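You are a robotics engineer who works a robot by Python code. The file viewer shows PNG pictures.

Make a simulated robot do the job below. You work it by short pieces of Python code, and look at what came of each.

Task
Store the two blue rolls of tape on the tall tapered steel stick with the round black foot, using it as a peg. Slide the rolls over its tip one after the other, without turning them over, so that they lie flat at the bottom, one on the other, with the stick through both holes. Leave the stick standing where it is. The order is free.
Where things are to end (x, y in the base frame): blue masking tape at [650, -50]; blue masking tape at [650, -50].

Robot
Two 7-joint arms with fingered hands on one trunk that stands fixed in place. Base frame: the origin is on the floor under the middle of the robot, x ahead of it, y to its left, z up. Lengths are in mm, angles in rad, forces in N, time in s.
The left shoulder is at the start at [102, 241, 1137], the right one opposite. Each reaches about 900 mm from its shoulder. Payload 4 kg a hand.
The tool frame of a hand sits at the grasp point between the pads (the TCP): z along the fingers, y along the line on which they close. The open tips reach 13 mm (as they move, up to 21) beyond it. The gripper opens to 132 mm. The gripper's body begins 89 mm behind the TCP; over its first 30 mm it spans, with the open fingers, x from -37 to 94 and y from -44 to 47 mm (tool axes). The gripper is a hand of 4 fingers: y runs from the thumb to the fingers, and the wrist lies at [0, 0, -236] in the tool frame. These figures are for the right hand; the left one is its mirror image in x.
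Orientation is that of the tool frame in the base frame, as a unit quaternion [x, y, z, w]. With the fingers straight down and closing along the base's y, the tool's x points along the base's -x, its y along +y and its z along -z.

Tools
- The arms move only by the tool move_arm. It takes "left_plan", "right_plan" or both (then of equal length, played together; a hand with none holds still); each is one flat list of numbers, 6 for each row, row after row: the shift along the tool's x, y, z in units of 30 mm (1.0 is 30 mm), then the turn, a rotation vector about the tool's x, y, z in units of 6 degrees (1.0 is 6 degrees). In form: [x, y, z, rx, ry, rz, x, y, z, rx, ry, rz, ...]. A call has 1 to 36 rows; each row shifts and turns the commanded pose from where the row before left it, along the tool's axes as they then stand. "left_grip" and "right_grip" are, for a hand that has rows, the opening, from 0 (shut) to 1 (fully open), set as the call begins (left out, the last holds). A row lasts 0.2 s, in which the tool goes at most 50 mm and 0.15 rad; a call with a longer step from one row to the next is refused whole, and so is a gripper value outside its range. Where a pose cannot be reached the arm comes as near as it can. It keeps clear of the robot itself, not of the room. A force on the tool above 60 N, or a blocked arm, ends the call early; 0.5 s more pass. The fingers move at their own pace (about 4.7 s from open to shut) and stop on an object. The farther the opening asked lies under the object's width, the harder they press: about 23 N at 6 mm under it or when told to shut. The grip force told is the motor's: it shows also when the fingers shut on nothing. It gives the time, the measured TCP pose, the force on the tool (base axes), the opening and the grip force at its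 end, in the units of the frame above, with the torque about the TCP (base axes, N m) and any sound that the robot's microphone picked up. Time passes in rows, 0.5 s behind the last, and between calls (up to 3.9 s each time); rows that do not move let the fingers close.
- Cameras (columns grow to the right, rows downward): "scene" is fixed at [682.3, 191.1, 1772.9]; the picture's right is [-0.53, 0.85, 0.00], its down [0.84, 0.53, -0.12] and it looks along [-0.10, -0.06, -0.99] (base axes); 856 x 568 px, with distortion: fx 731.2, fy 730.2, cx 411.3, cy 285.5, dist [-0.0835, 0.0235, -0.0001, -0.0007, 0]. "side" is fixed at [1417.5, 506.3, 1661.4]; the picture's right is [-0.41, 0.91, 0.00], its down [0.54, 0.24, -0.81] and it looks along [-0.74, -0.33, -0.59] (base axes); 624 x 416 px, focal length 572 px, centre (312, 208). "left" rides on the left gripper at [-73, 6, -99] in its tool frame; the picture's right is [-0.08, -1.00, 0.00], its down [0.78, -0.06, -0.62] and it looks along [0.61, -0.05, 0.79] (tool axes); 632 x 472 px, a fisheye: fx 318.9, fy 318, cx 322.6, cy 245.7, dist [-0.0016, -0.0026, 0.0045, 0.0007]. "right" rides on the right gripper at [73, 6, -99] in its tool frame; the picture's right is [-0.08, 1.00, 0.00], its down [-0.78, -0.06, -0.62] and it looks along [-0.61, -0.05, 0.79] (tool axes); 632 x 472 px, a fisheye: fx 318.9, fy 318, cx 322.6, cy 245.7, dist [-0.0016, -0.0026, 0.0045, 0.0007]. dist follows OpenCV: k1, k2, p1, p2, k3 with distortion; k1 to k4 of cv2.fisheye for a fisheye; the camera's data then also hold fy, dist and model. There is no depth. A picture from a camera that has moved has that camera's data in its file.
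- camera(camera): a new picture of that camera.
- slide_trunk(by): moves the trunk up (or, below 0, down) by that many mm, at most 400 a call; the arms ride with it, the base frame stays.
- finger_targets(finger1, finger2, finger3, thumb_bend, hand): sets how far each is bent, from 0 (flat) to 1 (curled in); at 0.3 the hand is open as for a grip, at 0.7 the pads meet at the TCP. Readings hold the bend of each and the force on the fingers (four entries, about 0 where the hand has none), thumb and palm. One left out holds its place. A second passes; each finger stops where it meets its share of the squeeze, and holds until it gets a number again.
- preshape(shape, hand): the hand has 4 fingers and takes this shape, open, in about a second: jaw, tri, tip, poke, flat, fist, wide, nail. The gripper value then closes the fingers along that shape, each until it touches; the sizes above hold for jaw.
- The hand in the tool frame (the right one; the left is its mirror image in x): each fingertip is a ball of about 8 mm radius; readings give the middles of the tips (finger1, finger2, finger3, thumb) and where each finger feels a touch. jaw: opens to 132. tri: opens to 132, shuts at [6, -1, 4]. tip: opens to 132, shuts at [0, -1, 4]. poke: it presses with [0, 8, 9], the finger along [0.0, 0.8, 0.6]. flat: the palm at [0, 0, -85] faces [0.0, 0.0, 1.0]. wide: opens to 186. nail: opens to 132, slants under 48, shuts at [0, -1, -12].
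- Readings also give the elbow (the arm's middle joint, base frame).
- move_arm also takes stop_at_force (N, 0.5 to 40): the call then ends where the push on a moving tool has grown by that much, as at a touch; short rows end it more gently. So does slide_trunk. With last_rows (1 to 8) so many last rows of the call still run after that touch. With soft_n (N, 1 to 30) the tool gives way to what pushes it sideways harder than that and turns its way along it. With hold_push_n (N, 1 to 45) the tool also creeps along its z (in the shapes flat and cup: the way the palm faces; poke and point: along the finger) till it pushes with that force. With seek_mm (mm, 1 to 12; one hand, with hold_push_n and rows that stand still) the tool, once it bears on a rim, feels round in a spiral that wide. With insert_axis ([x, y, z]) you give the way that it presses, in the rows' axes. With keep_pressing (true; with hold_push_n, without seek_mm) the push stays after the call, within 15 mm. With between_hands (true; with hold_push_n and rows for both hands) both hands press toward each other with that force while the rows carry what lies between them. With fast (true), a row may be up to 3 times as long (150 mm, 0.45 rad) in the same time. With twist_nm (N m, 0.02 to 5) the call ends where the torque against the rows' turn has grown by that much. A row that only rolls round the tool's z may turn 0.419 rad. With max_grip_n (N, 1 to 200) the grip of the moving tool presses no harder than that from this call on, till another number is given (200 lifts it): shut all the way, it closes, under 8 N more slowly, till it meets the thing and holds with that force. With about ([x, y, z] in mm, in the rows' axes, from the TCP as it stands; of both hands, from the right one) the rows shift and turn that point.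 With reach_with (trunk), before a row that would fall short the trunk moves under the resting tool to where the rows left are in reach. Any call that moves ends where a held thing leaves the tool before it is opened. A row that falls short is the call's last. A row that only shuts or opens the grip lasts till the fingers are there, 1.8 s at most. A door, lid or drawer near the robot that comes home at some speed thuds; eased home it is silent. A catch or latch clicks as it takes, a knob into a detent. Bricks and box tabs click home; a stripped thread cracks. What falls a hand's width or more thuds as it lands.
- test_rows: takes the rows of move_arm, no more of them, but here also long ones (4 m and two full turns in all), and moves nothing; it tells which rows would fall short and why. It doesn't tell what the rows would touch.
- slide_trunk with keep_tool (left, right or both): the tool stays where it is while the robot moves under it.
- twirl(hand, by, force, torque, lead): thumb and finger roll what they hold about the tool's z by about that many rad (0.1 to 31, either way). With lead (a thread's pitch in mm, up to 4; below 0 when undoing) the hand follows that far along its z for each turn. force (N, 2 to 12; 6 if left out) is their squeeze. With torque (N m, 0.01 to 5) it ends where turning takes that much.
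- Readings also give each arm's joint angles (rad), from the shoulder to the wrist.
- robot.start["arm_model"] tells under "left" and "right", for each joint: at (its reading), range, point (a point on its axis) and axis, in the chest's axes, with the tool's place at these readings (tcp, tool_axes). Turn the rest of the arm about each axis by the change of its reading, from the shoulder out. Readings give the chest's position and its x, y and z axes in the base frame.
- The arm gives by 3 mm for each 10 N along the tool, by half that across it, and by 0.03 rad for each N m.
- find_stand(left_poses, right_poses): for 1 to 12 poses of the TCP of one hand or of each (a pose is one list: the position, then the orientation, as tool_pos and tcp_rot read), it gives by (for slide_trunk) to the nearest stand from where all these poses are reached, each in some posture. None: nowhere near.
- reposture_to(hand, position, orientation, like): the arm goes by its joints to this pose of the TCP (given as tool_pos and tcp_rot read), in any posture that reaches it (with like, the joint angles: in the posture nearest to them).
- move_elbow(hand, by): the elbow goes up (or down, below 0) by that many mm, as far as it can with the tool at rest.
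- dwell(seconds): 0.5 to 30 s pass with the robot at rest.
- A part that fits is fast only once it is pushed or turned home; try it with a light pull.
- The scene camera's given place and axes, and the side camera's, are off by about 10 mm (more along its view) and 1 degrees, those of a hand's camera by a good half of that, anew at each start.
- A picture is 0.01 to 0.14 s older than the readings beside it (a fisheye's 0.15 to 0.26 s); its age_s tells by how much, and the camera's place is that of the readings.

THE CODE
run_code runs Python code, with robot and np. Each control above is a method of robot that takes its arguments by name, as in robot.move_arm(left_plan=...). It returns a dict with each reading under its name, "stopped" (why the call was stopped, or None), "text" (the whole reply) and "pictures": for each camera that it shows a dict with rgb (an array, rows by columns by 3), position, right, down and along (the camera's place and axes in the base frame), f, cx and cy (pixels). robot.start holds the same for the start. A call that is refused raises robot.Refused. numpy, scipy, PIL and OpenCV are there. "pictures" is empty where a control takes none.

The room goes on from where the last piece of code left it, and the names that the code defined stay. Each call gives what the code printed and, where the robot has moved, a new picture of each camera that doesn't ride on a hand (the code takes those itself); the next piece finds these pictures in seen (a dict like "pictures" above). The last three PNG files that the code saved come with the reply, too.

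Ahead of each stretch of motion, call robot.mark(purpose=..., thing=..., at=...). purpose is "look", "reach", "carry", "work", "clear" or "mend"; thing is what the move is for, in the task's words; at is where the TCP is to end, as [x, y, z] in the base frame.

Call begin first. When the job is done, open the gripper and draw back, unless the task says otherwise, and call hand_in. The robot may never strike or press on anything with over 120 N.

Request:
begin()

```text
The code runs in /workdir/runs/start0.
clock: 0.0
left_tool_pos: [512.8, 339.1, 1146.9]
left_tcp_rot: [0.0, 1.0, 0.0, 0.0]
left_contact_force: [-0.2, 0.3, 0.8]
left_ft_torque: [-0.01, -0.02, 0.0]
left_gripper_width: 131.9
left_finger_force: 0.2
left_shape: jaw
left_bend: [0.3, 0.3, 0.3, 0.3]
left_finger forces: [0.0, 0.0, 0.1, 0.1, 0.0, 0.0]
left_fingertips: [[-23.1, 74.0, 5.2], [-0.3, 73.7, 5.4], [22.4, 74.5, 4.6], [0.0, -75.6, 4.2]]
left_joint angles: [2.95, -0.279, -0.611, 1.672, 0.459, -1.311, 0.932]
left_elbow: [252.4, 161.3, 1439.5]
right_tool_pos: [449.7, -101.4, 1198.4]
right_tcp_rot: [0.0, 1.0, 0.0, 0.0]
right_contact_force: [0.2, 0.2, -0.1]
right_ft_torque: [0.01, 0.01, 0.02]
right_gripper_width: 131.8
right_finger_force: 0.0
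right_shape: jaw
right_bend: [0.3, 0.3, 0.3, 0.3]
right_finger forces: [0.1, 0.0, 0.0, 0.0, 0.0, 0.0]
right_fingertips: [[22.8, 73.5, 5.0], [0.1, 74.2, 4.4], [-23.7, 74.1, 5.1], [0.2, -74.4, 4.0]]
right_joint angles: [2.96, 0.372, 0.923, 1.714, -0.527, -1.489, -0.66]
right_elbow: [241.6, -345.9, 1437.1]
trunk travel left (down, up): [-152.0, 199.0]
chest position: [82.2, -0.3, 1141.5]
chest axes: [[0.9796, 0.0, -0.2011], [0.0, 1.0, 0.0], [0.2011, 0.0, 0.9796]]
at 0 s; pictures: scene, side
```

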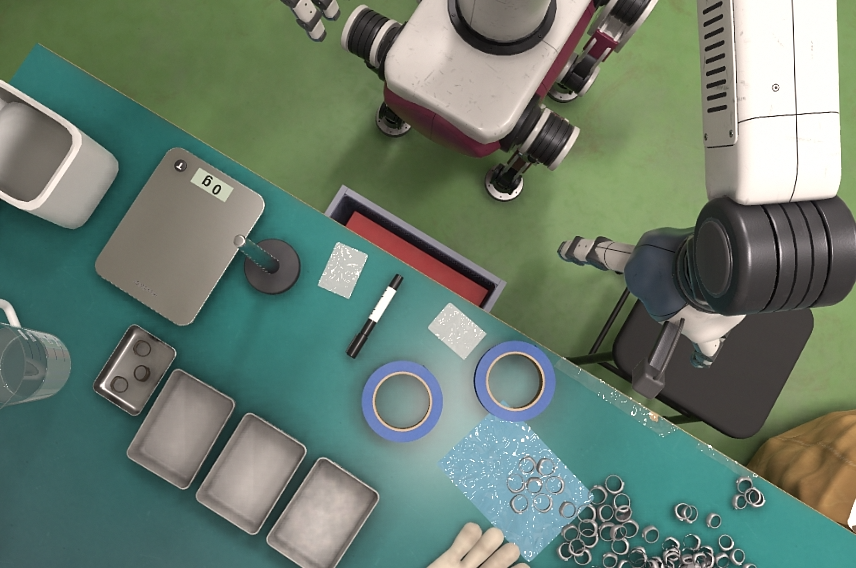

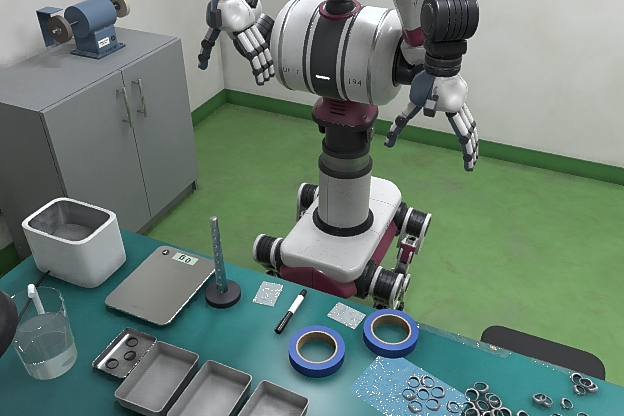

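```python
import cv2, json
from PIL import Image
S=robot.start
print(S.keys())
for k,p in S['pictures'].items():
    print(k,{a:b for a,b in p.items() if a!='rgb'})
print(S['arm_model'])
def crop(p,box,sc,name):
    im=Image.fromarray(p['rgb']).crop(box)
    im=im.resize((int(im.width*sc),int(im.height*sc)),Image.BICUBIC); im.save(name)
crop(S['pictures']['scene'],(200,200,600,480),3,'a.png')
crop(S['pictures']['side'],(180,200,450,400),4.5,'b.png')
r=robot.camera(camera='left'); Image.fromarray(r['pictures']['left']['rgb']).save('c.png')
print({a:b for a,b in r['pictures']['left'].items() if a!='rgb'})
L0=r['pictures']['left']
```

```text
dict_keys(['stopped', 'text', 'clock', 'left_tool_pos', 'left_tcp_rot', 'left_contact_force', 'left_ft_torque', 'left_gripper_width', 'left_finger_force', 'left_shape', 'left_bend', 'left_finger forces', 'left_fingertips', 'left_joint angles', 'left_elbow', 'right_tool_pos', 'right_tcp_rot', 'right_contact_force', 'right_ft_torque', 'right_gripper_width', 'right_finger_force', 'right_shape', 'right_bend', 'right_finger forces', 'right_fingertips', 'right_joint angles', 'right_elbow', 'trunk travel left (down, up)', 'chest position', 'chest axes', 'pictures', 'arm_model'])
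scene {'position': array([ 682.3,  191.1, 1772.9]), 'right': array([-0.5331,  0.8461,  0.    ]), 'down': array([ 0.84  ,  0.5293, -0.1195]), 'along': array([-0.1011, -0.0637, -0.9928]), 'f': 731.2, 'cx': 411.3, 'cy': 285.5, 'fy': 730.2, 'dist': array([-0.0835,  0.0235, -0.0001, -0.0007,  0.    ]), 'model': 'radial', 'age_s': 0.023}
right {'position': array([ 376.2,  -95.8, 1298. ]), 'right': array([7.70e-02, 9.97e-01, 1.00e-04]), 'down': array([ 0.7853, -0.0608,  0.6162]), 'along': array([ 0.6144, -0.0473, -0.7875]), 'f': 318.9, 'cx': 322.6, 'cy': 245.7, 'fy': 318.0, 'dist': array([-0.0016, -0.0026,  0.0045,  0.0007]), 'model': 'fisheye', 'age_s': 0.244}
left {'position': array([ 585.4,  343.4, 1243.9]), 'right': array([ 7.840e-02, -9.969e-01, -2.000e-04]), 'down': array([-0.7858, -0.0618,  0.6154]), 'along': array([-0.6136, -0.0481, -0.7882]), 'f': 318.9, 'cx': 322.6, 'cy': 245.7, 'fy': 318.0, 'dist': array([-0.0016, -0.0026,  0.0045,  0.0007]), 'model': 'fisheye', 'age_s': 0.25}
side {'position': array([1417.5,  506.3, 1661.4]), 'right': array([-0.4108,  0.9117,  0.    ]), 'down': array([ 0.5371,  0.242 , -0.8081]), 'along': array([-0.7367, -0.3319, -0.5891]), 'f': 571.5, 'cx': 312.0, 'cy': 208.0, 'age_s': 0.042}
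{'left': {'at': [2.9503, -0.27943, -0.61104, 1.67133, 0.45955, -1.31144, 0.93201], 'range': [[-1.15192, 2.96706], [-0.40143, 2.56563], [-2.56563, 2.56563], [0.03491, 2.51327], [-2.86234, 2.86234], [-2.00713, 2.00713], [-3.00197, 3.00197]], 'point': [[20.0, 170.2, 0.0], [20.0, 241.2, 0.0], [38.8, 212.8, 97.2], [108.1, 163.3, 323.9], [198.4, 215.1, 342.8], [373.3, 339.2, 322.3], [384.3, 339.2, 268.4]], 'axis': [[0.0, -1.0, 0.0], [-0.9818, 0.0, 0.1901], [-0.1827, 0.2758, -0.9437], [-0.5203, 0.7873, 0.3308], [-0.8116, -0.5764, 0.0951], [0.5841, -0.8028, 0.1199], [-0.2011, -0.0001, 0.9796]], 'slides': [False, False, False, False, False, False, False], 'tcp': [420.8, 339.2, 90.8], 'tool_axes': [[-0.9796, 0.0, -0.2011], [-0.0001, 1.0, 0.0001], [0.2011, 0.0001, -0.9796]]}, 'right': {'at': [2.96008, 0.37088, 0.9231, 1.71461, -0.52744, -1.48824, -0.65956], 'range': [[-1.15192, 2.96706], [-0.40143, 2.56563], [-2.56563, 2.56563], [0.03491, 2.51327], [-2.86234, 2.86234], [-2.00713, 2.00713], [-3.00197, 3.00197]], 'point': [[20.0, -170.2, 0.0], [20.0, -241.2, 0.0], [37.3, -278.5, 94.4], [97.4, -343.0, 319.9], [167.6, -270.8, 352.6], [300.1, -101.2, 361.6], [311.1, -101.2, 307.8]], 'axis': [[0.0, -1.0, 0.0], [0.9836, 0.0, -0.1806], [0.1683, -0.3625, 0.9167], [-0.7449, 0.5623, 0.3591], [0.6148, 0.7875, 0.0421], [0.7741, -0.6128, 0.159], [0.2012, 0.0, -0.9795]], 'slides': [False, False, False, False, False, False, False], 'tcp': [347.6, -101.2, 130.1], 'tool_axes': [[-0.9795, 0.0001, -0.2012], [0.0001, 1.0, 0.0], [0.2012, 0.0, -0.9795]]}}
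{'position': array([ 585.4,  343.4, 1243.9]), 'right': array([ 7.840e-02, -9.969e-01, -2.000e-04]), 'down': array([-0.7858, -0.0618,  0.6154]), 'along': array([-0.6136, -0.0481, -0.7882]), 'f': 318.9, 'cx': 322.6, 'cy': 245.7, 'fy': 318.0, 'dist': array([-0.0016, -0.0026,  0.0045,  0.0007]), 'model': 'fisheye', 'age_s': 0.25}
at 0 s; pictures: a.png, b.png, c.png
```

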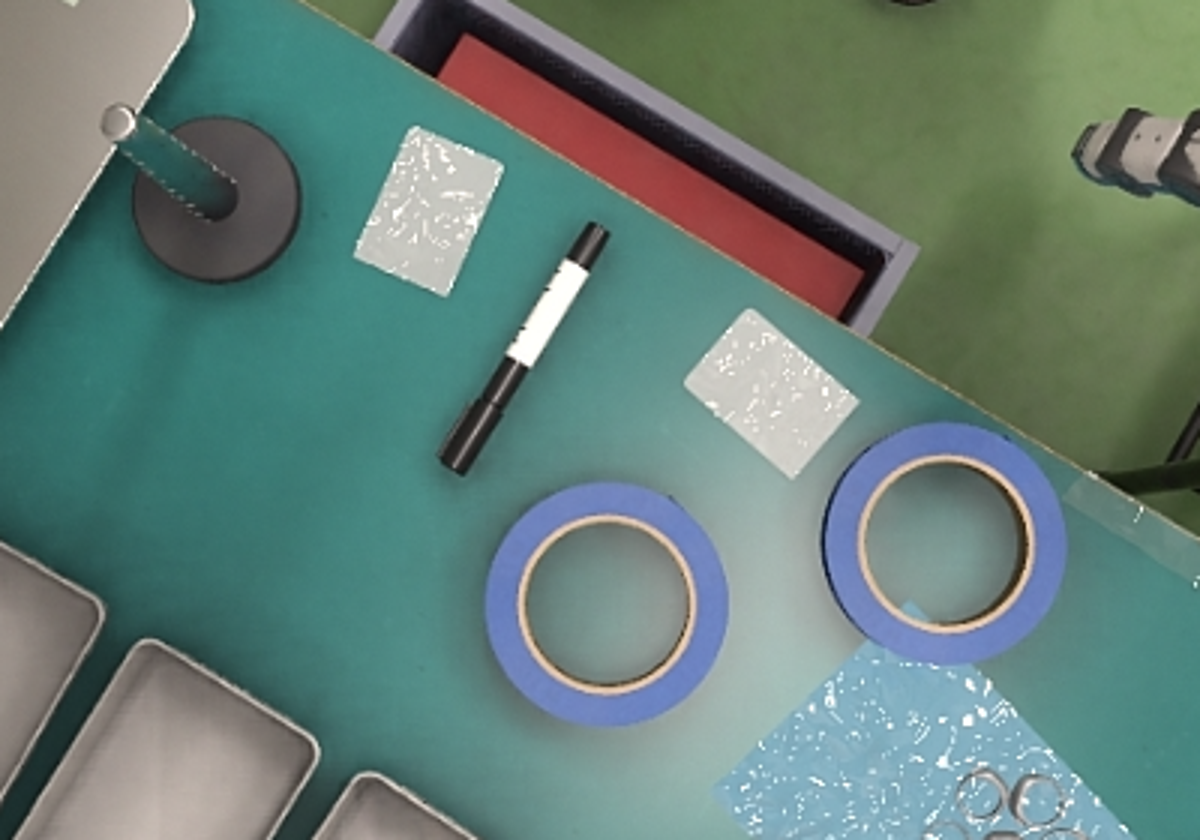

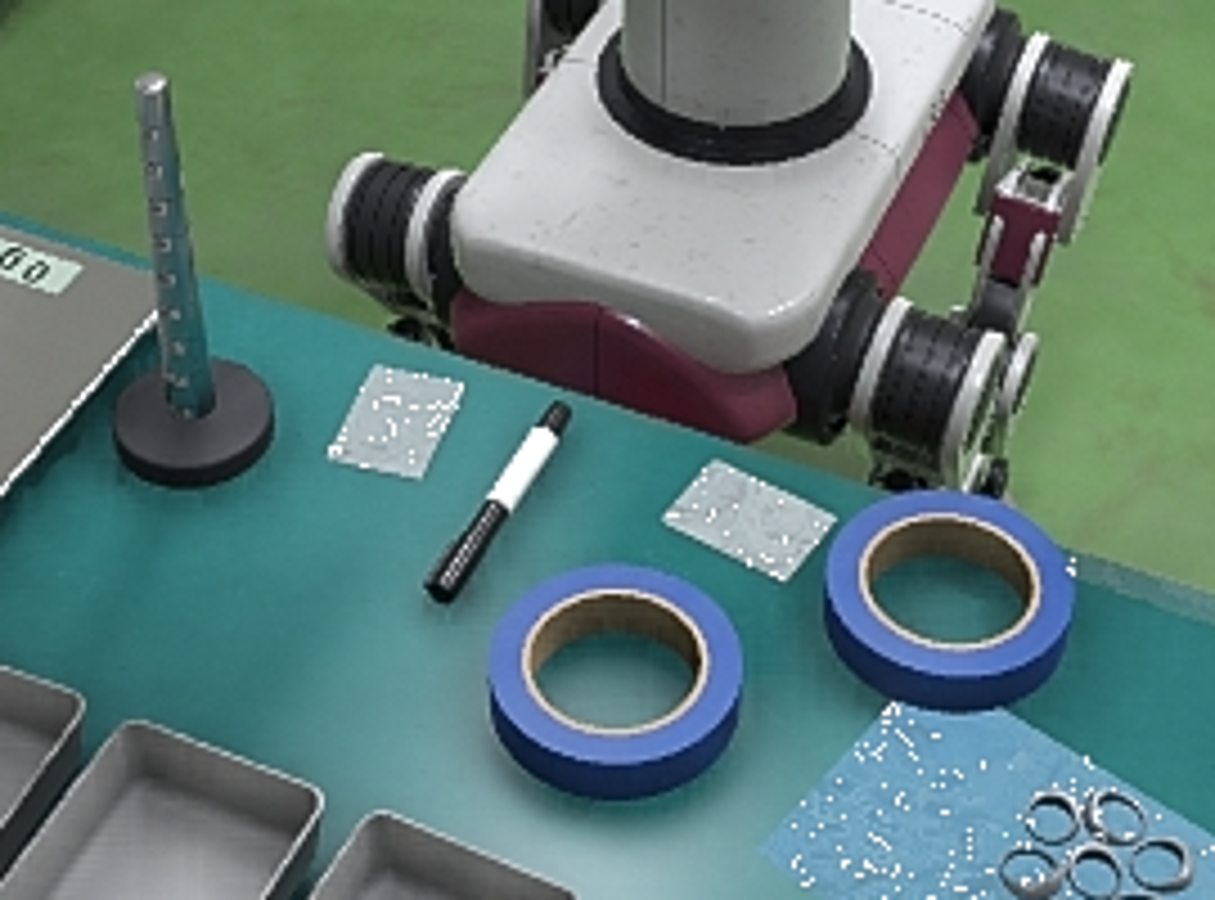

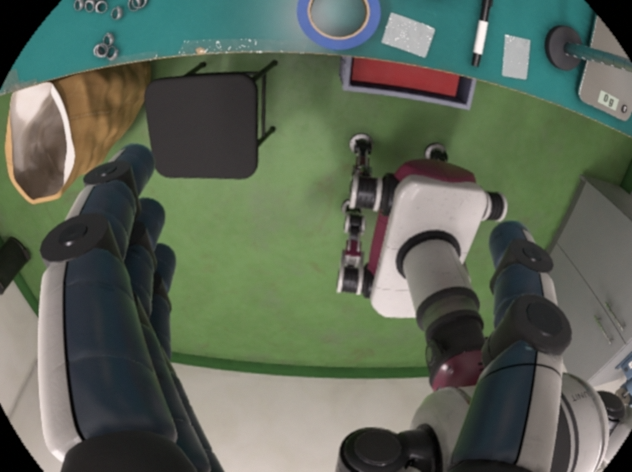

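```python
from scipy.spatial.transform import Rotation as Rot
from scipy.optimize import least_squares
def Kof(p): return np.array([[p['f'],0,p['cx']],[0,p.get('fy',p['f']),p['cy']],[0,0,1.]])
def Rof(p):
    M=np.array([p['right'],p['down'],p['along']],float)
    U,_,Vt=np.linalg.svd(M); return U@Vt
def ray(p,uv):
    uv=np.array(uv,float).reshape(-1,1,2)
    if p.get('model')=='fisheye': n=cv2.fisheye.undistortPoints(uv,Kof(p),np.array(p['dist'],float))
    else: n=cv2.undistortPoints(uv,Kof(p),np.array(p.get('dist',np.zeros(5)),float))
    n=n.reshape(-1,2); d=np.c_[n,np.ones(len(n))]@Rof(p)
    return d/np.linalg.norm(d,axis=1)[:,None]
def proj(p,X):
    X=np.array(X,float).reshape(-1,3); c=(X-p['position'])@Rof(p).T
    if p.get('model')=='fisheye':
        r=np.hypot(c[:,0],c[:,1]); th=np.arctan2(r,c[:,2]); k=p['dist']
        td=th*(1+k[0]*th**2+k[1]*th**4+k[2]*th**6+k[3]*th**8)
        s=td/np.maximum(r,1e-9)
        return np.c_[p['f']*c[:,0]*s+p['cx'],p['fy']*c[:,1]*s+p['cy']]
    return cv2.projectPoints(c.reshape(-1,1,3),np.zeros(3),np.zeros(3),Kof(p),np.array(p.get('dist',np.zeros(5)),float))[0].reshape(-1,2)
def onz(p,uv,z):
    d=ray(p,uv); return p['position']+d*((z-p['position'][2])/d[:,2])[:,None]
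def tri(obs):
    A=np.zeros((3,3));b=np.zeros(3)
    for p,uv in obs:
        d=ray(p,uv)[0];M=np.eye(3)-np.outer(d,d);A+=M;b+=M@p['position']
    X=np.linalg.solve(A,b)
    return X.round(1),[round(float(np.linalg.norm(np.cross(X-p['position'],ray(p,uv)[0]))),1) for p,uv in obs]
sc=S['pictures']['scene'];sd=S['pictures']['side'];R0=S['pictures']['right']
a=lambda x,y:(200+(x+.5)/3-.5,200+(y+.5)/3-.5)
b=lambda x,y:(180+(x+.5)/4.5-.5,200+(y+.5)/4.5-.5)
pts={'tip':(a(119,122),b(151,80)),'foot':(a(215,198),b(193,413)),'A':(a(607,604),b(615,661)),'B':(a(946,543),b(950,581)),
'bag1a':(a(415,126),b(375,365)),'bag1b':(a(504,165),b(465,380)),'bag1c':(a(446,296),b(420,478)),'bag1d':(a(354,256),b(328,459)),
'bag2a':(a(750,308),b(716,460)),'bag2b':(a(859,401),b(837,519)),'bag2c':(a(793,478),b(785,580)),'bag2d':(a(684,383),b(663,518))}
for k,(u,v) in pts.items(): print(k,tri([(sc,u),(sd,v)]))
crop(R0,(0,0,632,472),2,'a.png')
crop(L0,(280,0,632,140),4,'b.png')
```

```text
tip (array([660.3, -52.3, 967.2]), [1.0, 1.0])
foot (array([659.9, -54.7, 759.6]), [0.5, 0.5])
A (array([720.8, 201.1, 764. ]), [0.6, 0.6])
B (array([613.9, 320. , 761.8]), [2.8, 2.8])
bag1a (array([579.9,   3.7, 745.8]), [0.6, 0.6])
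bag1b (array([572.9,  50.9, 747.8]), [1.6, 1.6])
bag1c (array([640.1,  60.4, 744.1]), [1.0, 1.0])
bag1d (array([647.4,  13.2, 744.2]), [0.9, 0.9])
bag2a (array([567.7, 186. , 741.7]), [2.5, 2.5])
bag2b (array([577.3, 253.1, 738.3]), [2.7, 2.7])
bag2c (array([625.1, 245.1, 739.8]), [2.0, 2.0])
bag2d (array([614.6, 178. , 742.5]), [2.0, 2.0])
at 0 s; pictures: a.png, b.png
```

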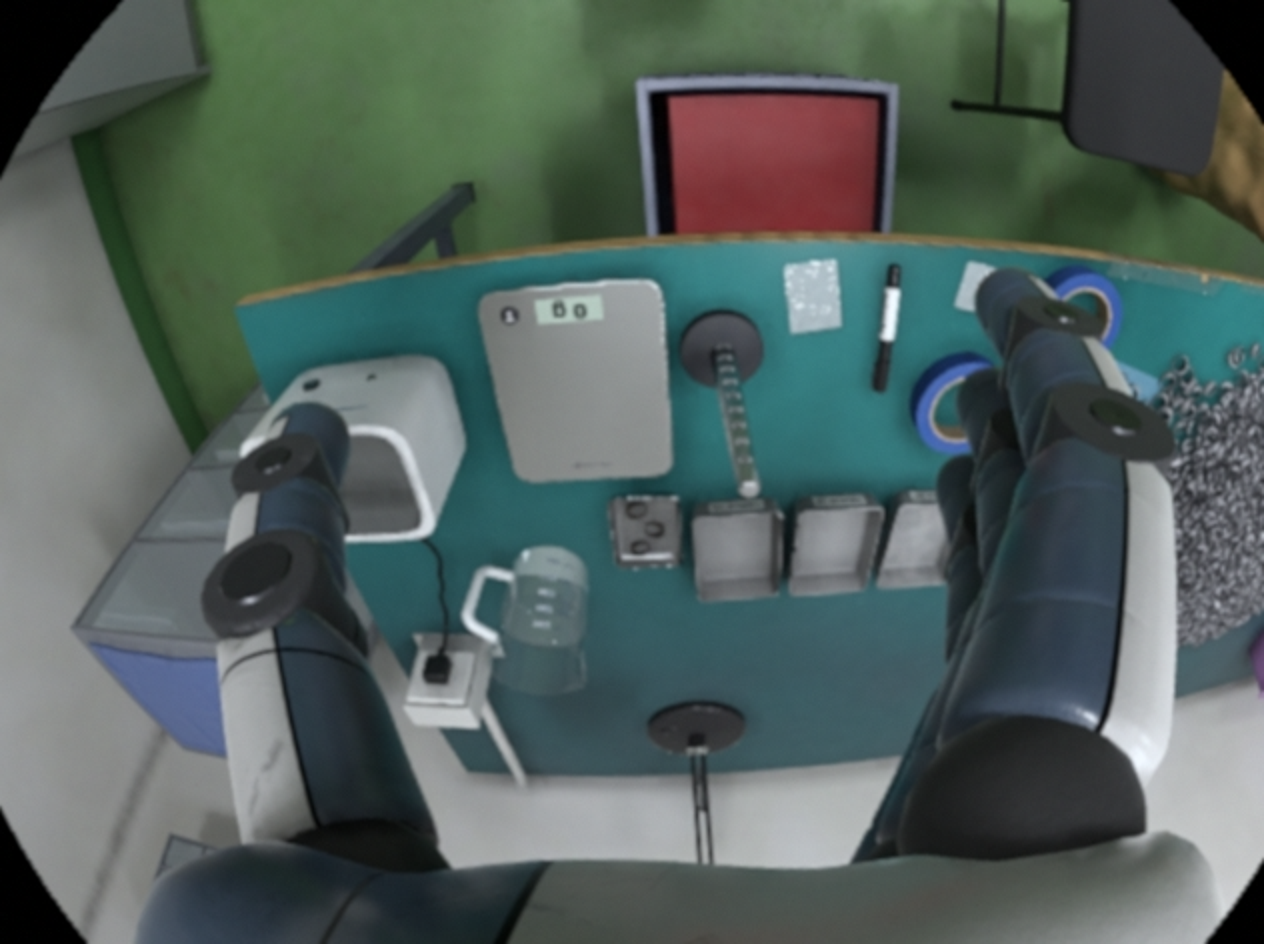

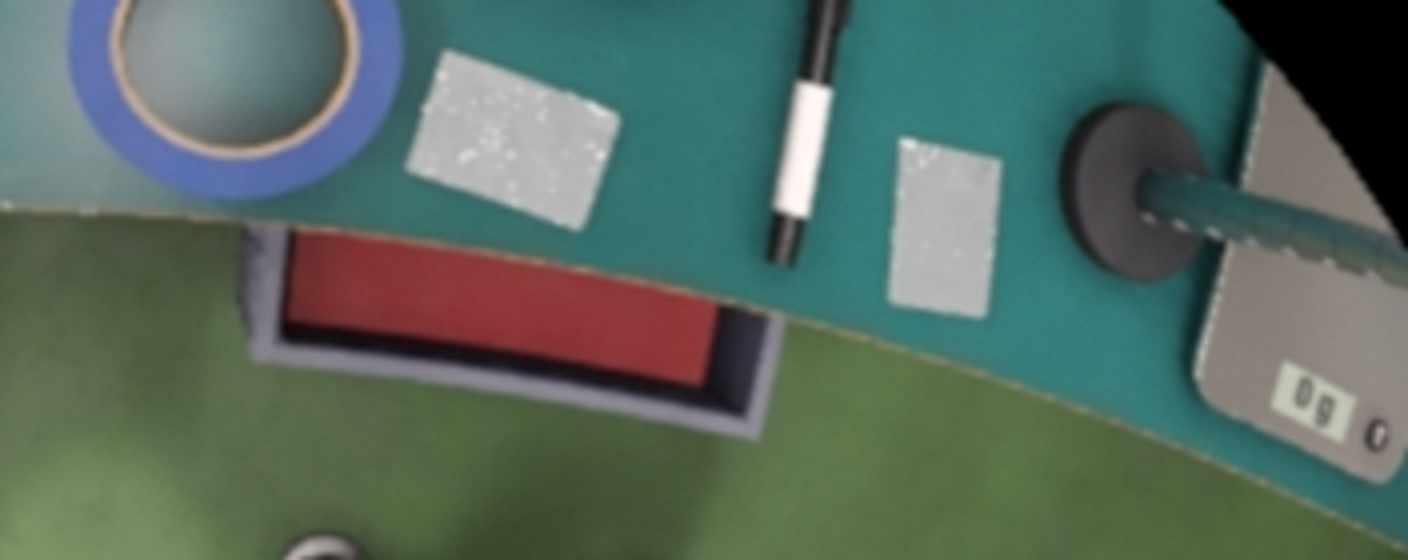

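```python
crop(R0,(230,110,570,310),4,'a.png')
crop(sd,(370,20,500,185),6,'b.png')
crop(sd,(90,195,330,400),5,'c.png')
```

```text
at 0 s; pictures: a.png, b.png, c.png
```

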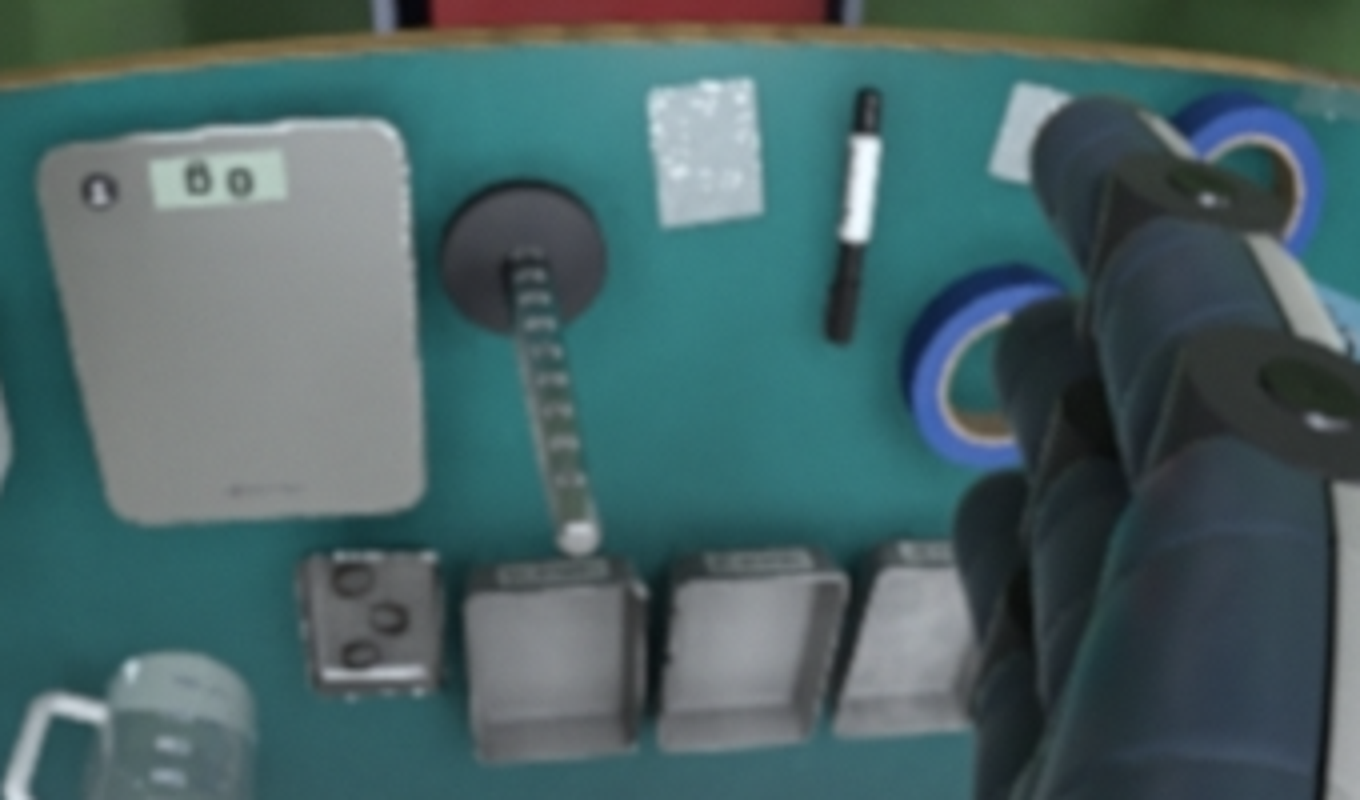

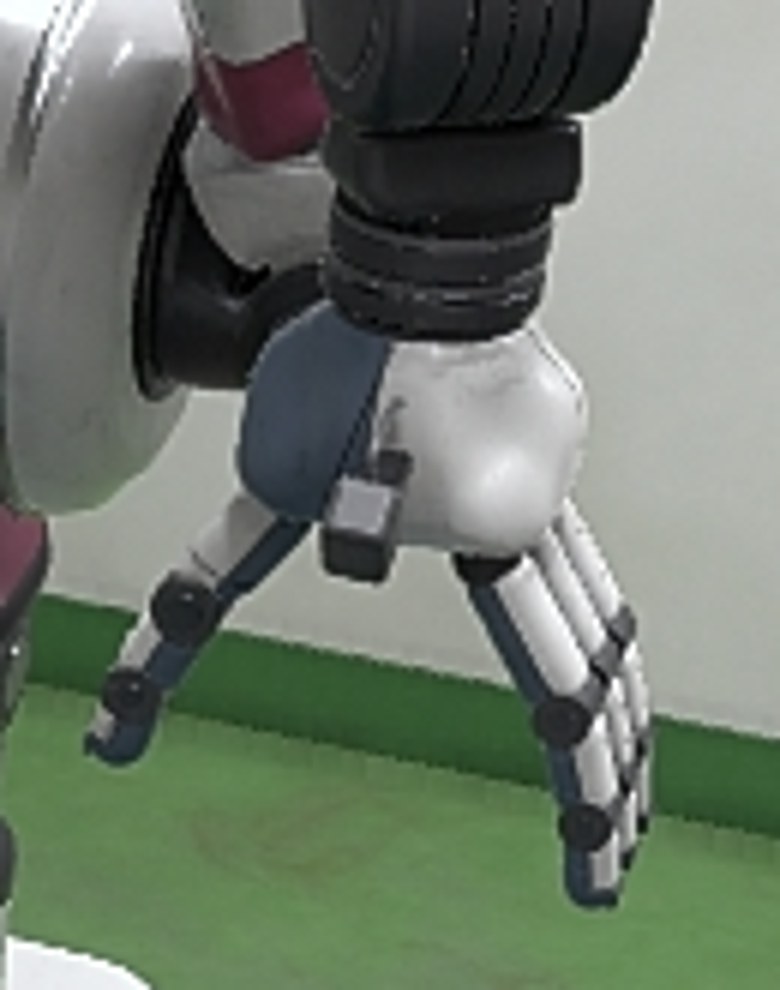

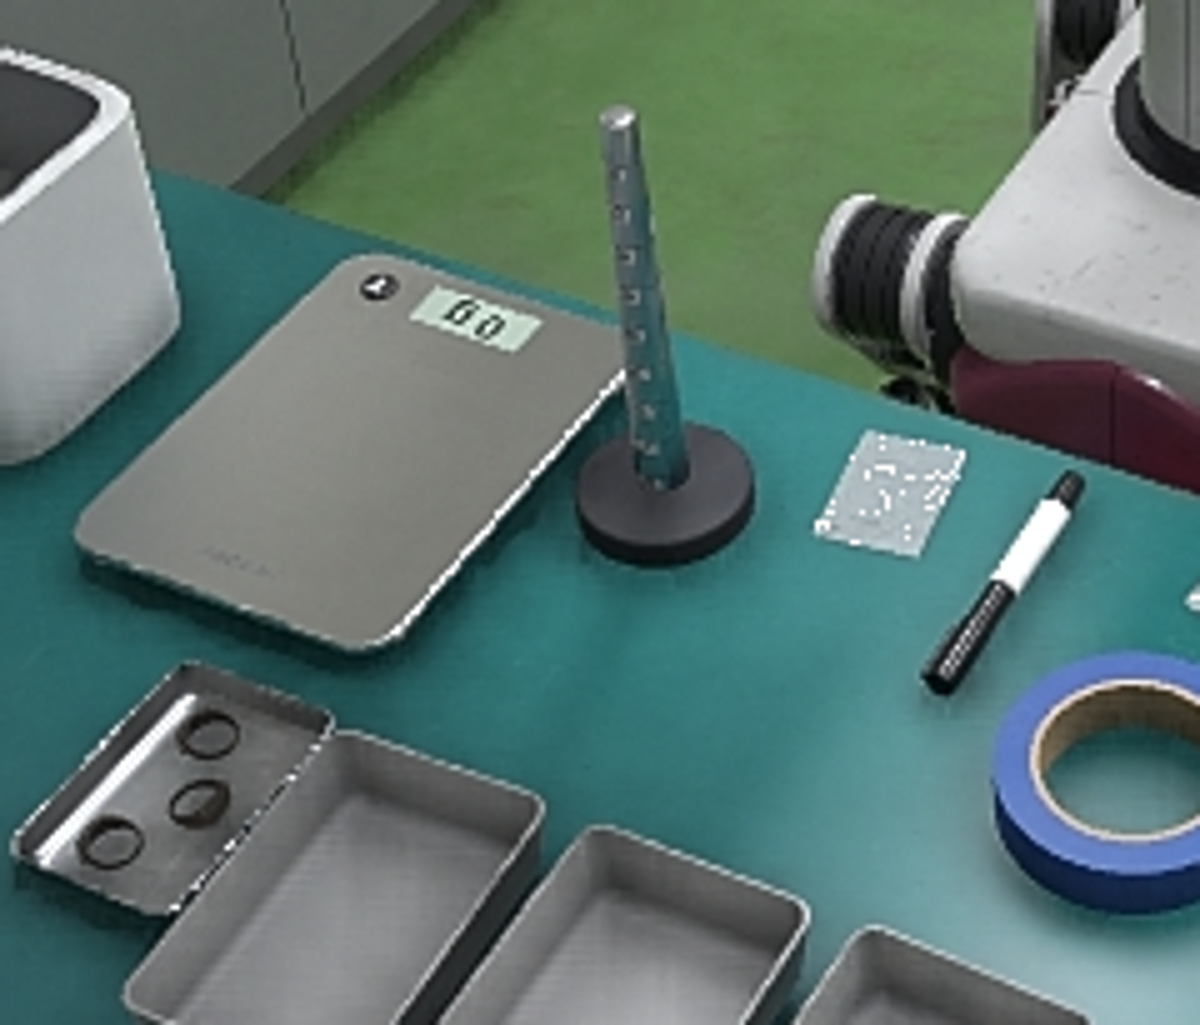

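```python
crop(sc,(80,135,380,425),4,'a.png')
crop(sd,(275,295,435,390),8,'b.png')
crop(sc,(540,180,800,420),4,'c.png')
```

```text
at 0 s; pictures: a.png, b.png, c.png
```

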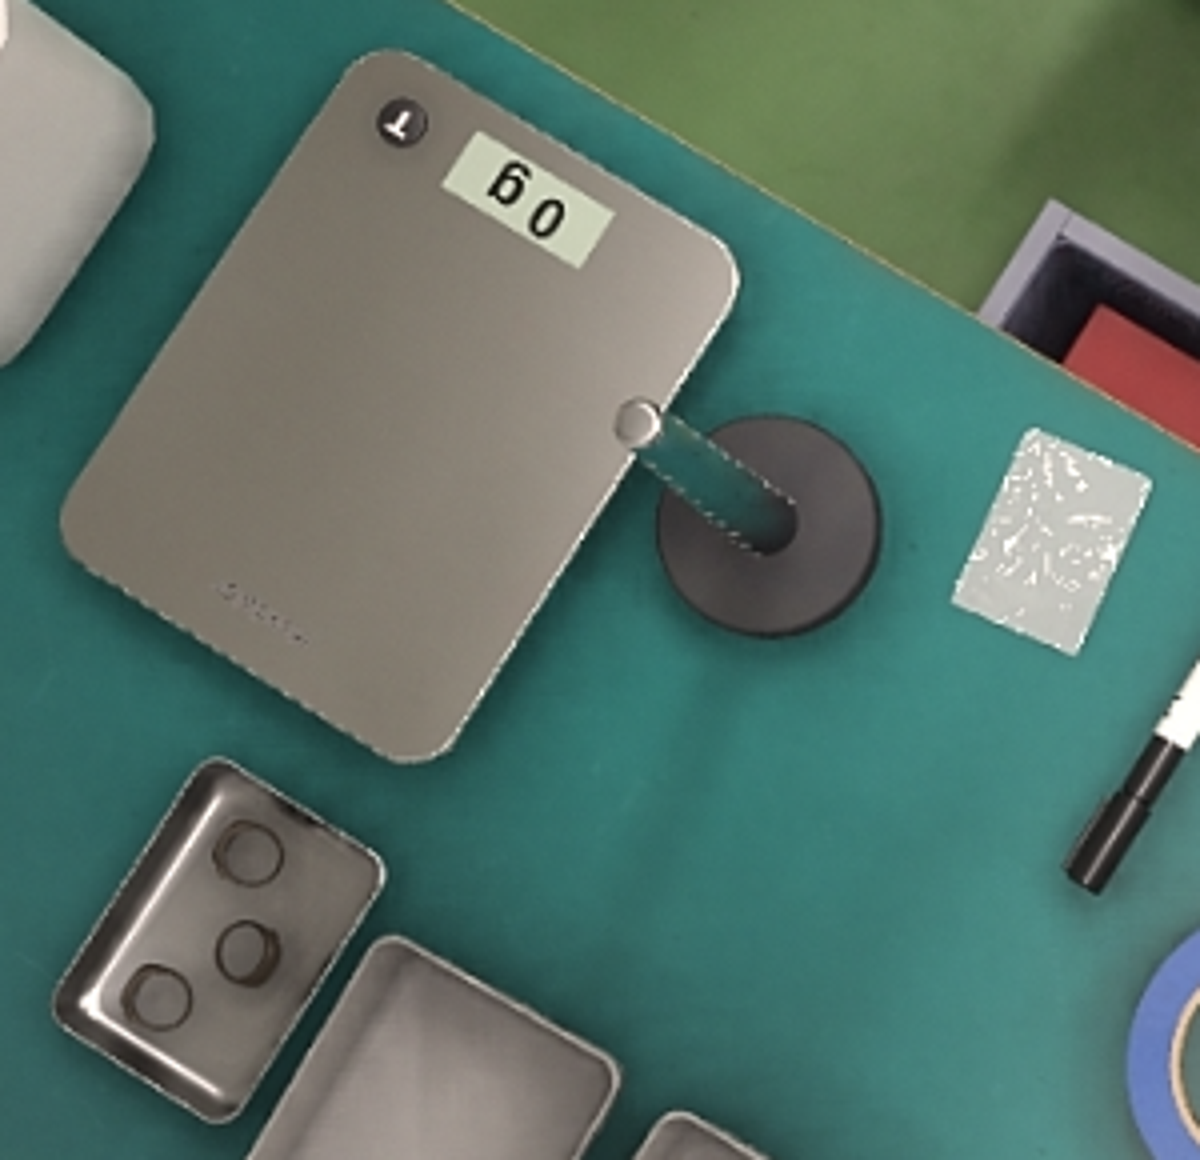

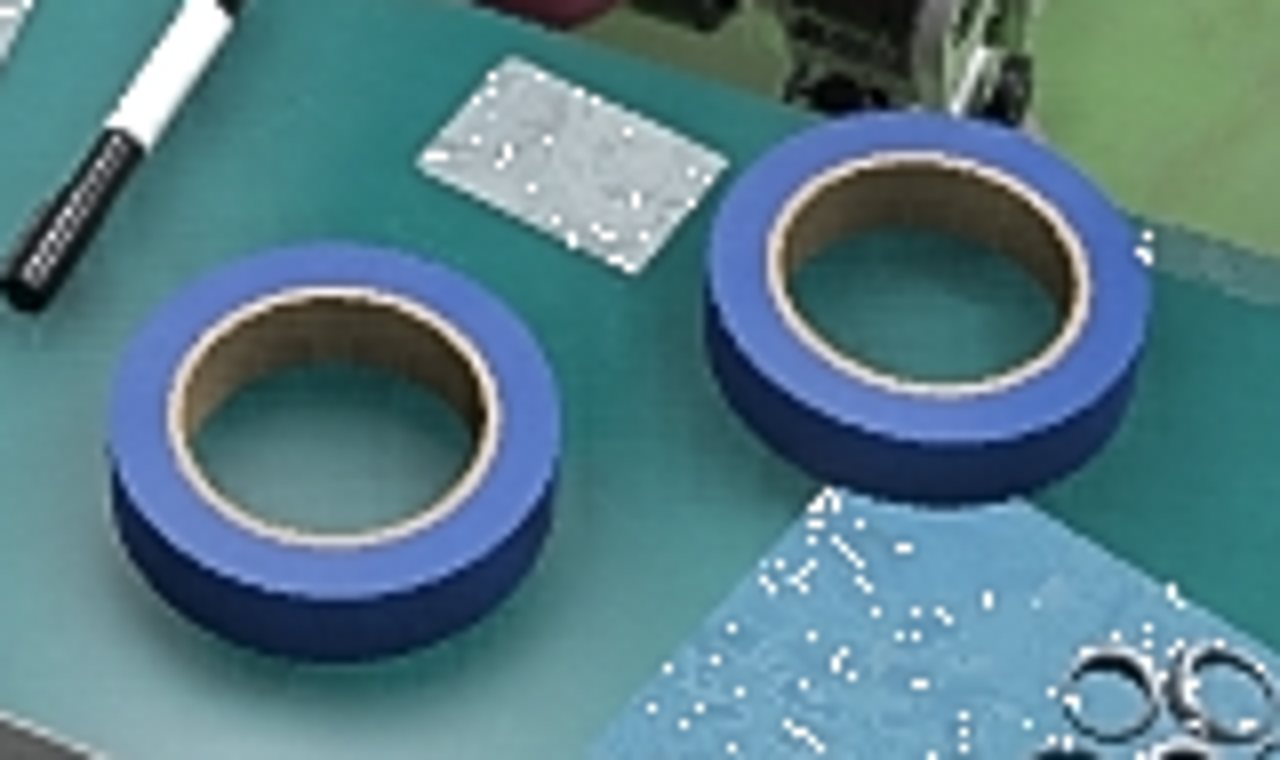

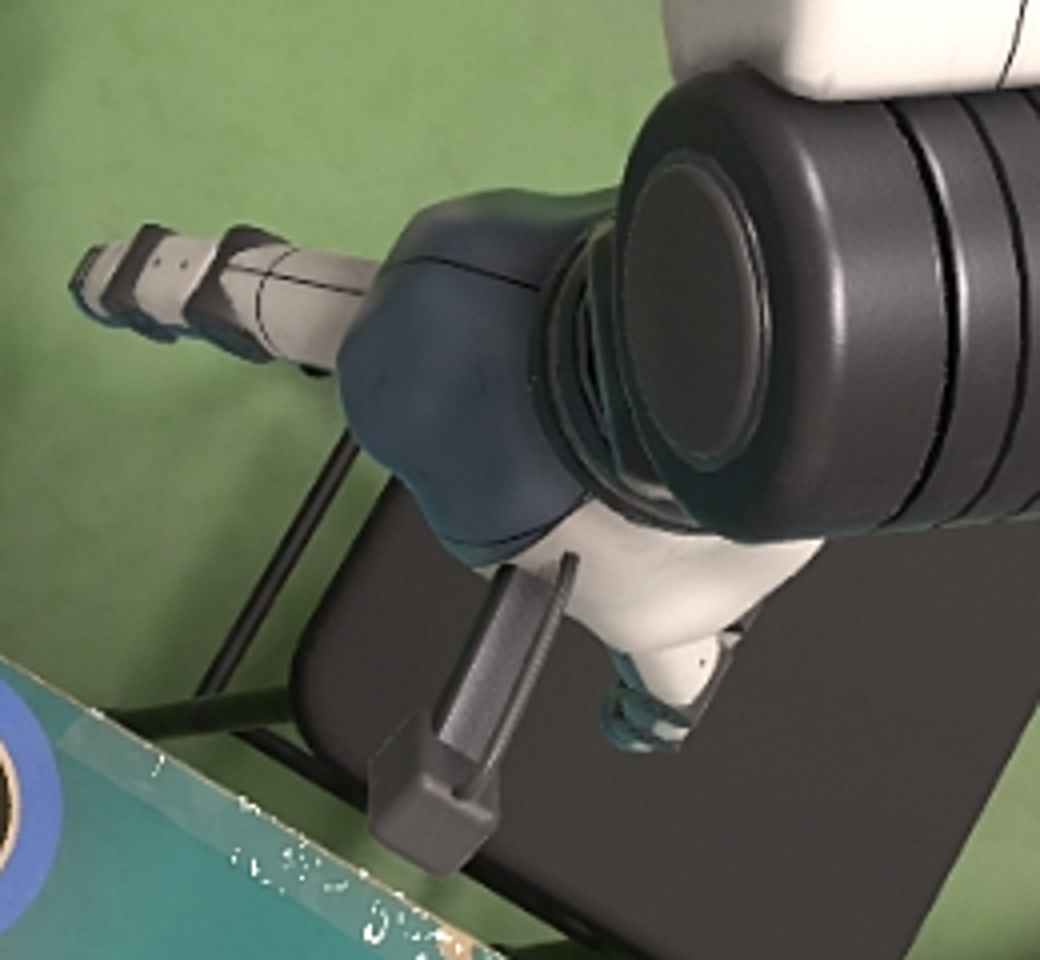

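```python
def cv(x0,y0,s): return lambda x,y:(x0+(x+.5)/s-.5,y0+(y+.5)/s-.5)
a2=cv(80,135,4); b2=cv(90,195,5); b3=cv(275,295,8); rr=cv(230,110,4); ll=cv(280,0,4); b4=cv(370,20,6); a3=cv(540,180,4)
P={'sc':sc,'sd':sd,'R0':R0,'L0':L0}; mount={'sc':0,'sd':1,'R0':2,'L0':3}
O={'tip':dict(sc=a2(637,423),sd=b2(618,116),R0=rr(578,537)),
'foot':dict(sc=a2(766,523),sd=b2(665,484),R0=rr(525,263),L0=ll(1143,190)),
'A':dict(sc=a(607,604),sd=b3(333,415)),'B':dict(sc=a(946,543),sd=b3(929,272),L0=ll(235,42)),
'bag1a':dict(sc=a2(1028,427),sd=b(375,365),R0=rr(647,90),L0=ll(988,319)),
'bag1b':dict(sc=a2(1153,479),sd=b(465,380),R0=rr(752,77),L0=ll(889,303)),
'bag1c':dict(sc=a2(1076,656),sd=b(420,478),R0=rr(765,213),L0=ll(900,136)),
'bag1d':dict(sc=a2(951,602),sd=b(328,459),R0=rr(662,228),L0=ll(1002,159)),
'bag2a':dict(sc=a(750,308),sd=b3(512,55),R0=rr(1018,81),L0=ll(583,233)),
'bag2b':dict(sc=a(859,401),sd=b3(731,161),L0=ll(405,169)),
'bag2c':dict(sc=a(793,478),sd=b3(635,276),L0=ll(445,48)),
'bag2d':dict(sc=a(684,383),sd=b3(415,164),R0=rr(989,177),L0=ll(622,117)),
'btn':dict(sc=a2(402,122),sd=b2(378,286),R0=rr(99,192)),
'd1':dict(sc=a2(477,130),sd=b2(435,286),R0=rr(149,159)),
'd2':dict(sc=a2(615,212),sd=b2(543,319),R0=rr(284,150),L0=ll(1284,361)),
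'd3':dict(sc=a2(580,269),sd=b2(517,353),R0=rr(288,201)),
'd4':dict(sc=a2(441,186),sd=b2(409,318),R0=rr(155,211)),
'pen1':dict(sc=a(575,264),sd=b(543,434),R0=rr(866,135),L0=ll(792,215)),
'pen2':dict(sc=a(520,361),sd=b(500,506),R0=rr(853,241),L0=ll(815,85)),
'r1':dict(sc=a2(250,853),sd=b2(209,735),R0=rr(353,579)),
'r2':dict(sc=a2(246,953),sd=b2(199,803),R0=rr(389,619)),
'r3':dict(sc=a2(158,997),sd=b2(112,843),R0=rr(361,655)),
}
del O['d2']['L0']; O['d2']['L0']=ll(1271,405); O['d3']['L0']=ll(1284,361)
known=[('sd',b4(118,735),np.array([512.8,339.1-75.3,1146.9-4.2])),('sc',a3(108,285),np.array([512.8,339.1-75.3,1146.9-4.2])),('sd',b4(592,882),np.array([512.8+23,339.1+74,1146.9-5]))]
def corr(p,d):
    q=dict(p);M=Rof(p); q['position']=p['position']+d[:3]@M
    M2=Rot.from_rotvec(d[3:]).as_matrix()@M; q['right'],q['down'],q['along']=M2; return q
def solve(extra=None):
    names=list(O); X0=np.array([tri([(P[c],uv) for c,uv in O[n].items()])[0] for n in names])
    def res(v):
        D=v[:24].reshape(4,6); zt=v[24]; X=dict(zip(names,v[25:].reshape(-1,3))); C={c:corr(P[c],D[mount[c]]) for c in P}; r=[]
        for n in names:
            for c,uv in O[n].items(): r+=list((proj(C[c],X[n])[0]-uv)/(0.5 if c in('sc','sd','R0','L0') else 1.2))
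        for c,uv,Y in known: r+=list((proj(C[c],Y)[0]-uv)/1.5)
        for i in range(4):
            s=1 if i<2 else .55
            r+=list(D[i,:3]/(np.array([6,6,10])*s))+list(D[i,3:]/(0.011*s))
        r+=[(X[n][2]-zt-1)/1 for n in names if n.startswith('bag')]
        r+=list((X['tip'][:2]-X['foot'][:2])/.5)+[(X['A'][2]-X['B'][2])/.5]
        r+=list((X['foot'][:2]-[650,-50])/4)
        if extra: r+=extra(X,zt)
        return np.array(r)
    s=least_squares(res,np.r_[np.zeros(24),742,X0.ravel()],x_scale='jac',loss='soft_l1')
    v=s.x; return v[:24].reshape(4,6),v[24],dict(zip(names,v[25:].reshape(-1,3))),s
D,zt,X,s=solve()
np.set_printoptions(suppress=True,precision=3,linewidth=150)
print(D,zt,np.sqrt(np.mean(s.fun**2)),np.abs(s.fun).max())
cov=np.linalg.inv(s.jac.T@s.jac); print(np.sqrt(np.diag(cov))[24:37])
for n in X: print(n,X[n].round(1))
C={c:corr(P[c],D[mount[c]]) for c in P}
def circ(c,r,z,n=72): t=np.linspace(0,2*np.pi,n); return np.c_[c[0]+r*np.cos(t),c[1]+r*np.sin(t),np.full(n,z)]
def over(p,box,s,curves,name):
    im=Image.fromarray(p['rgb']).crop(box); im=np.array(im.resize((int(im.width*s),int(im.height*s)),Image.BICUBIC))
    for c in curves:
        for u in (proj(p,c)-box[:2]+.5)*s-.5: cv2.circle(im,(int(round(u[0])),int(round(u[1]))),1,(255,0,0),-1)
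    Image.fromarray(im).save(name)
cur=[circ(X[n],r,X[n][2]-h) for n in 'AB' for r in (56,38) for h in (0,24)]+[circ(X['foot'],40,X['foot'][2]),circ(X['foot'],40,zt),circ(X['foot'],56,X['d1'][2])]
over(C['sc'],(220,220,570,460),4,cur,'a.png'); over(C['sd'],(190,260,430,390),6,cur,'b.png');over(C['R0'],(300,130,570,250),5,cur,'c.png')
```

```text
[[  2.982  -1.332 -19.317   0.002  -0.01   -0.019]
 [  1.964  -1.114   1.693  -0.003  -0.006   0.001]
 [  0.119   2.498  -0.151   0.021   0.003   0.008]
 [ -5.133   1.146  11.723   0.002   0.005  -0.002]] 747.7260004158625 0.6387273354487547 3.4324546219302854
[4.331 2.14  2.221 3.338 2.211 2.291 4.604 2.28  1.879 4.09  2.224 1.855 4.086]
tip [651.4 -47.8 965.9]
foot [651.2 -47.7 760.4]
A [718.1 210.5 773.4]
B [613.4 330.8 773.4]
bag1a [571.2  11.1 748.5]
bag1b [564.3  60.1 748.8]
bag1c [633.9  70.5 748.8]
bag1d [640.5  21.2 748.6]
bag2a [562.  196.1 748.9]
bag2b [574.7 264.7 748.6]
bag2c [623.1 255.9 748.6]
bag2d [610.8 187.7 749.2]
btn [ 595.7 -240.   766.8]
d1 [ 583.5 -215.3  765. ]
d2 [ 583.9 -154.2  766.8]
d3 [ 607.9 -154.   766.5]
d4 [ 608.2 -215.   765.6]
pen1 [589.  115.3 756.9]
pen2 [642.6 116.5 758.2]
r1 [ 846.9 -144.7  754.3]
r2 [ 877.3 -126.   755.4]
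r3 [ 906.9 -144.8  754.6]
at 0 s; pictures: a.png, b.png, c.png
```

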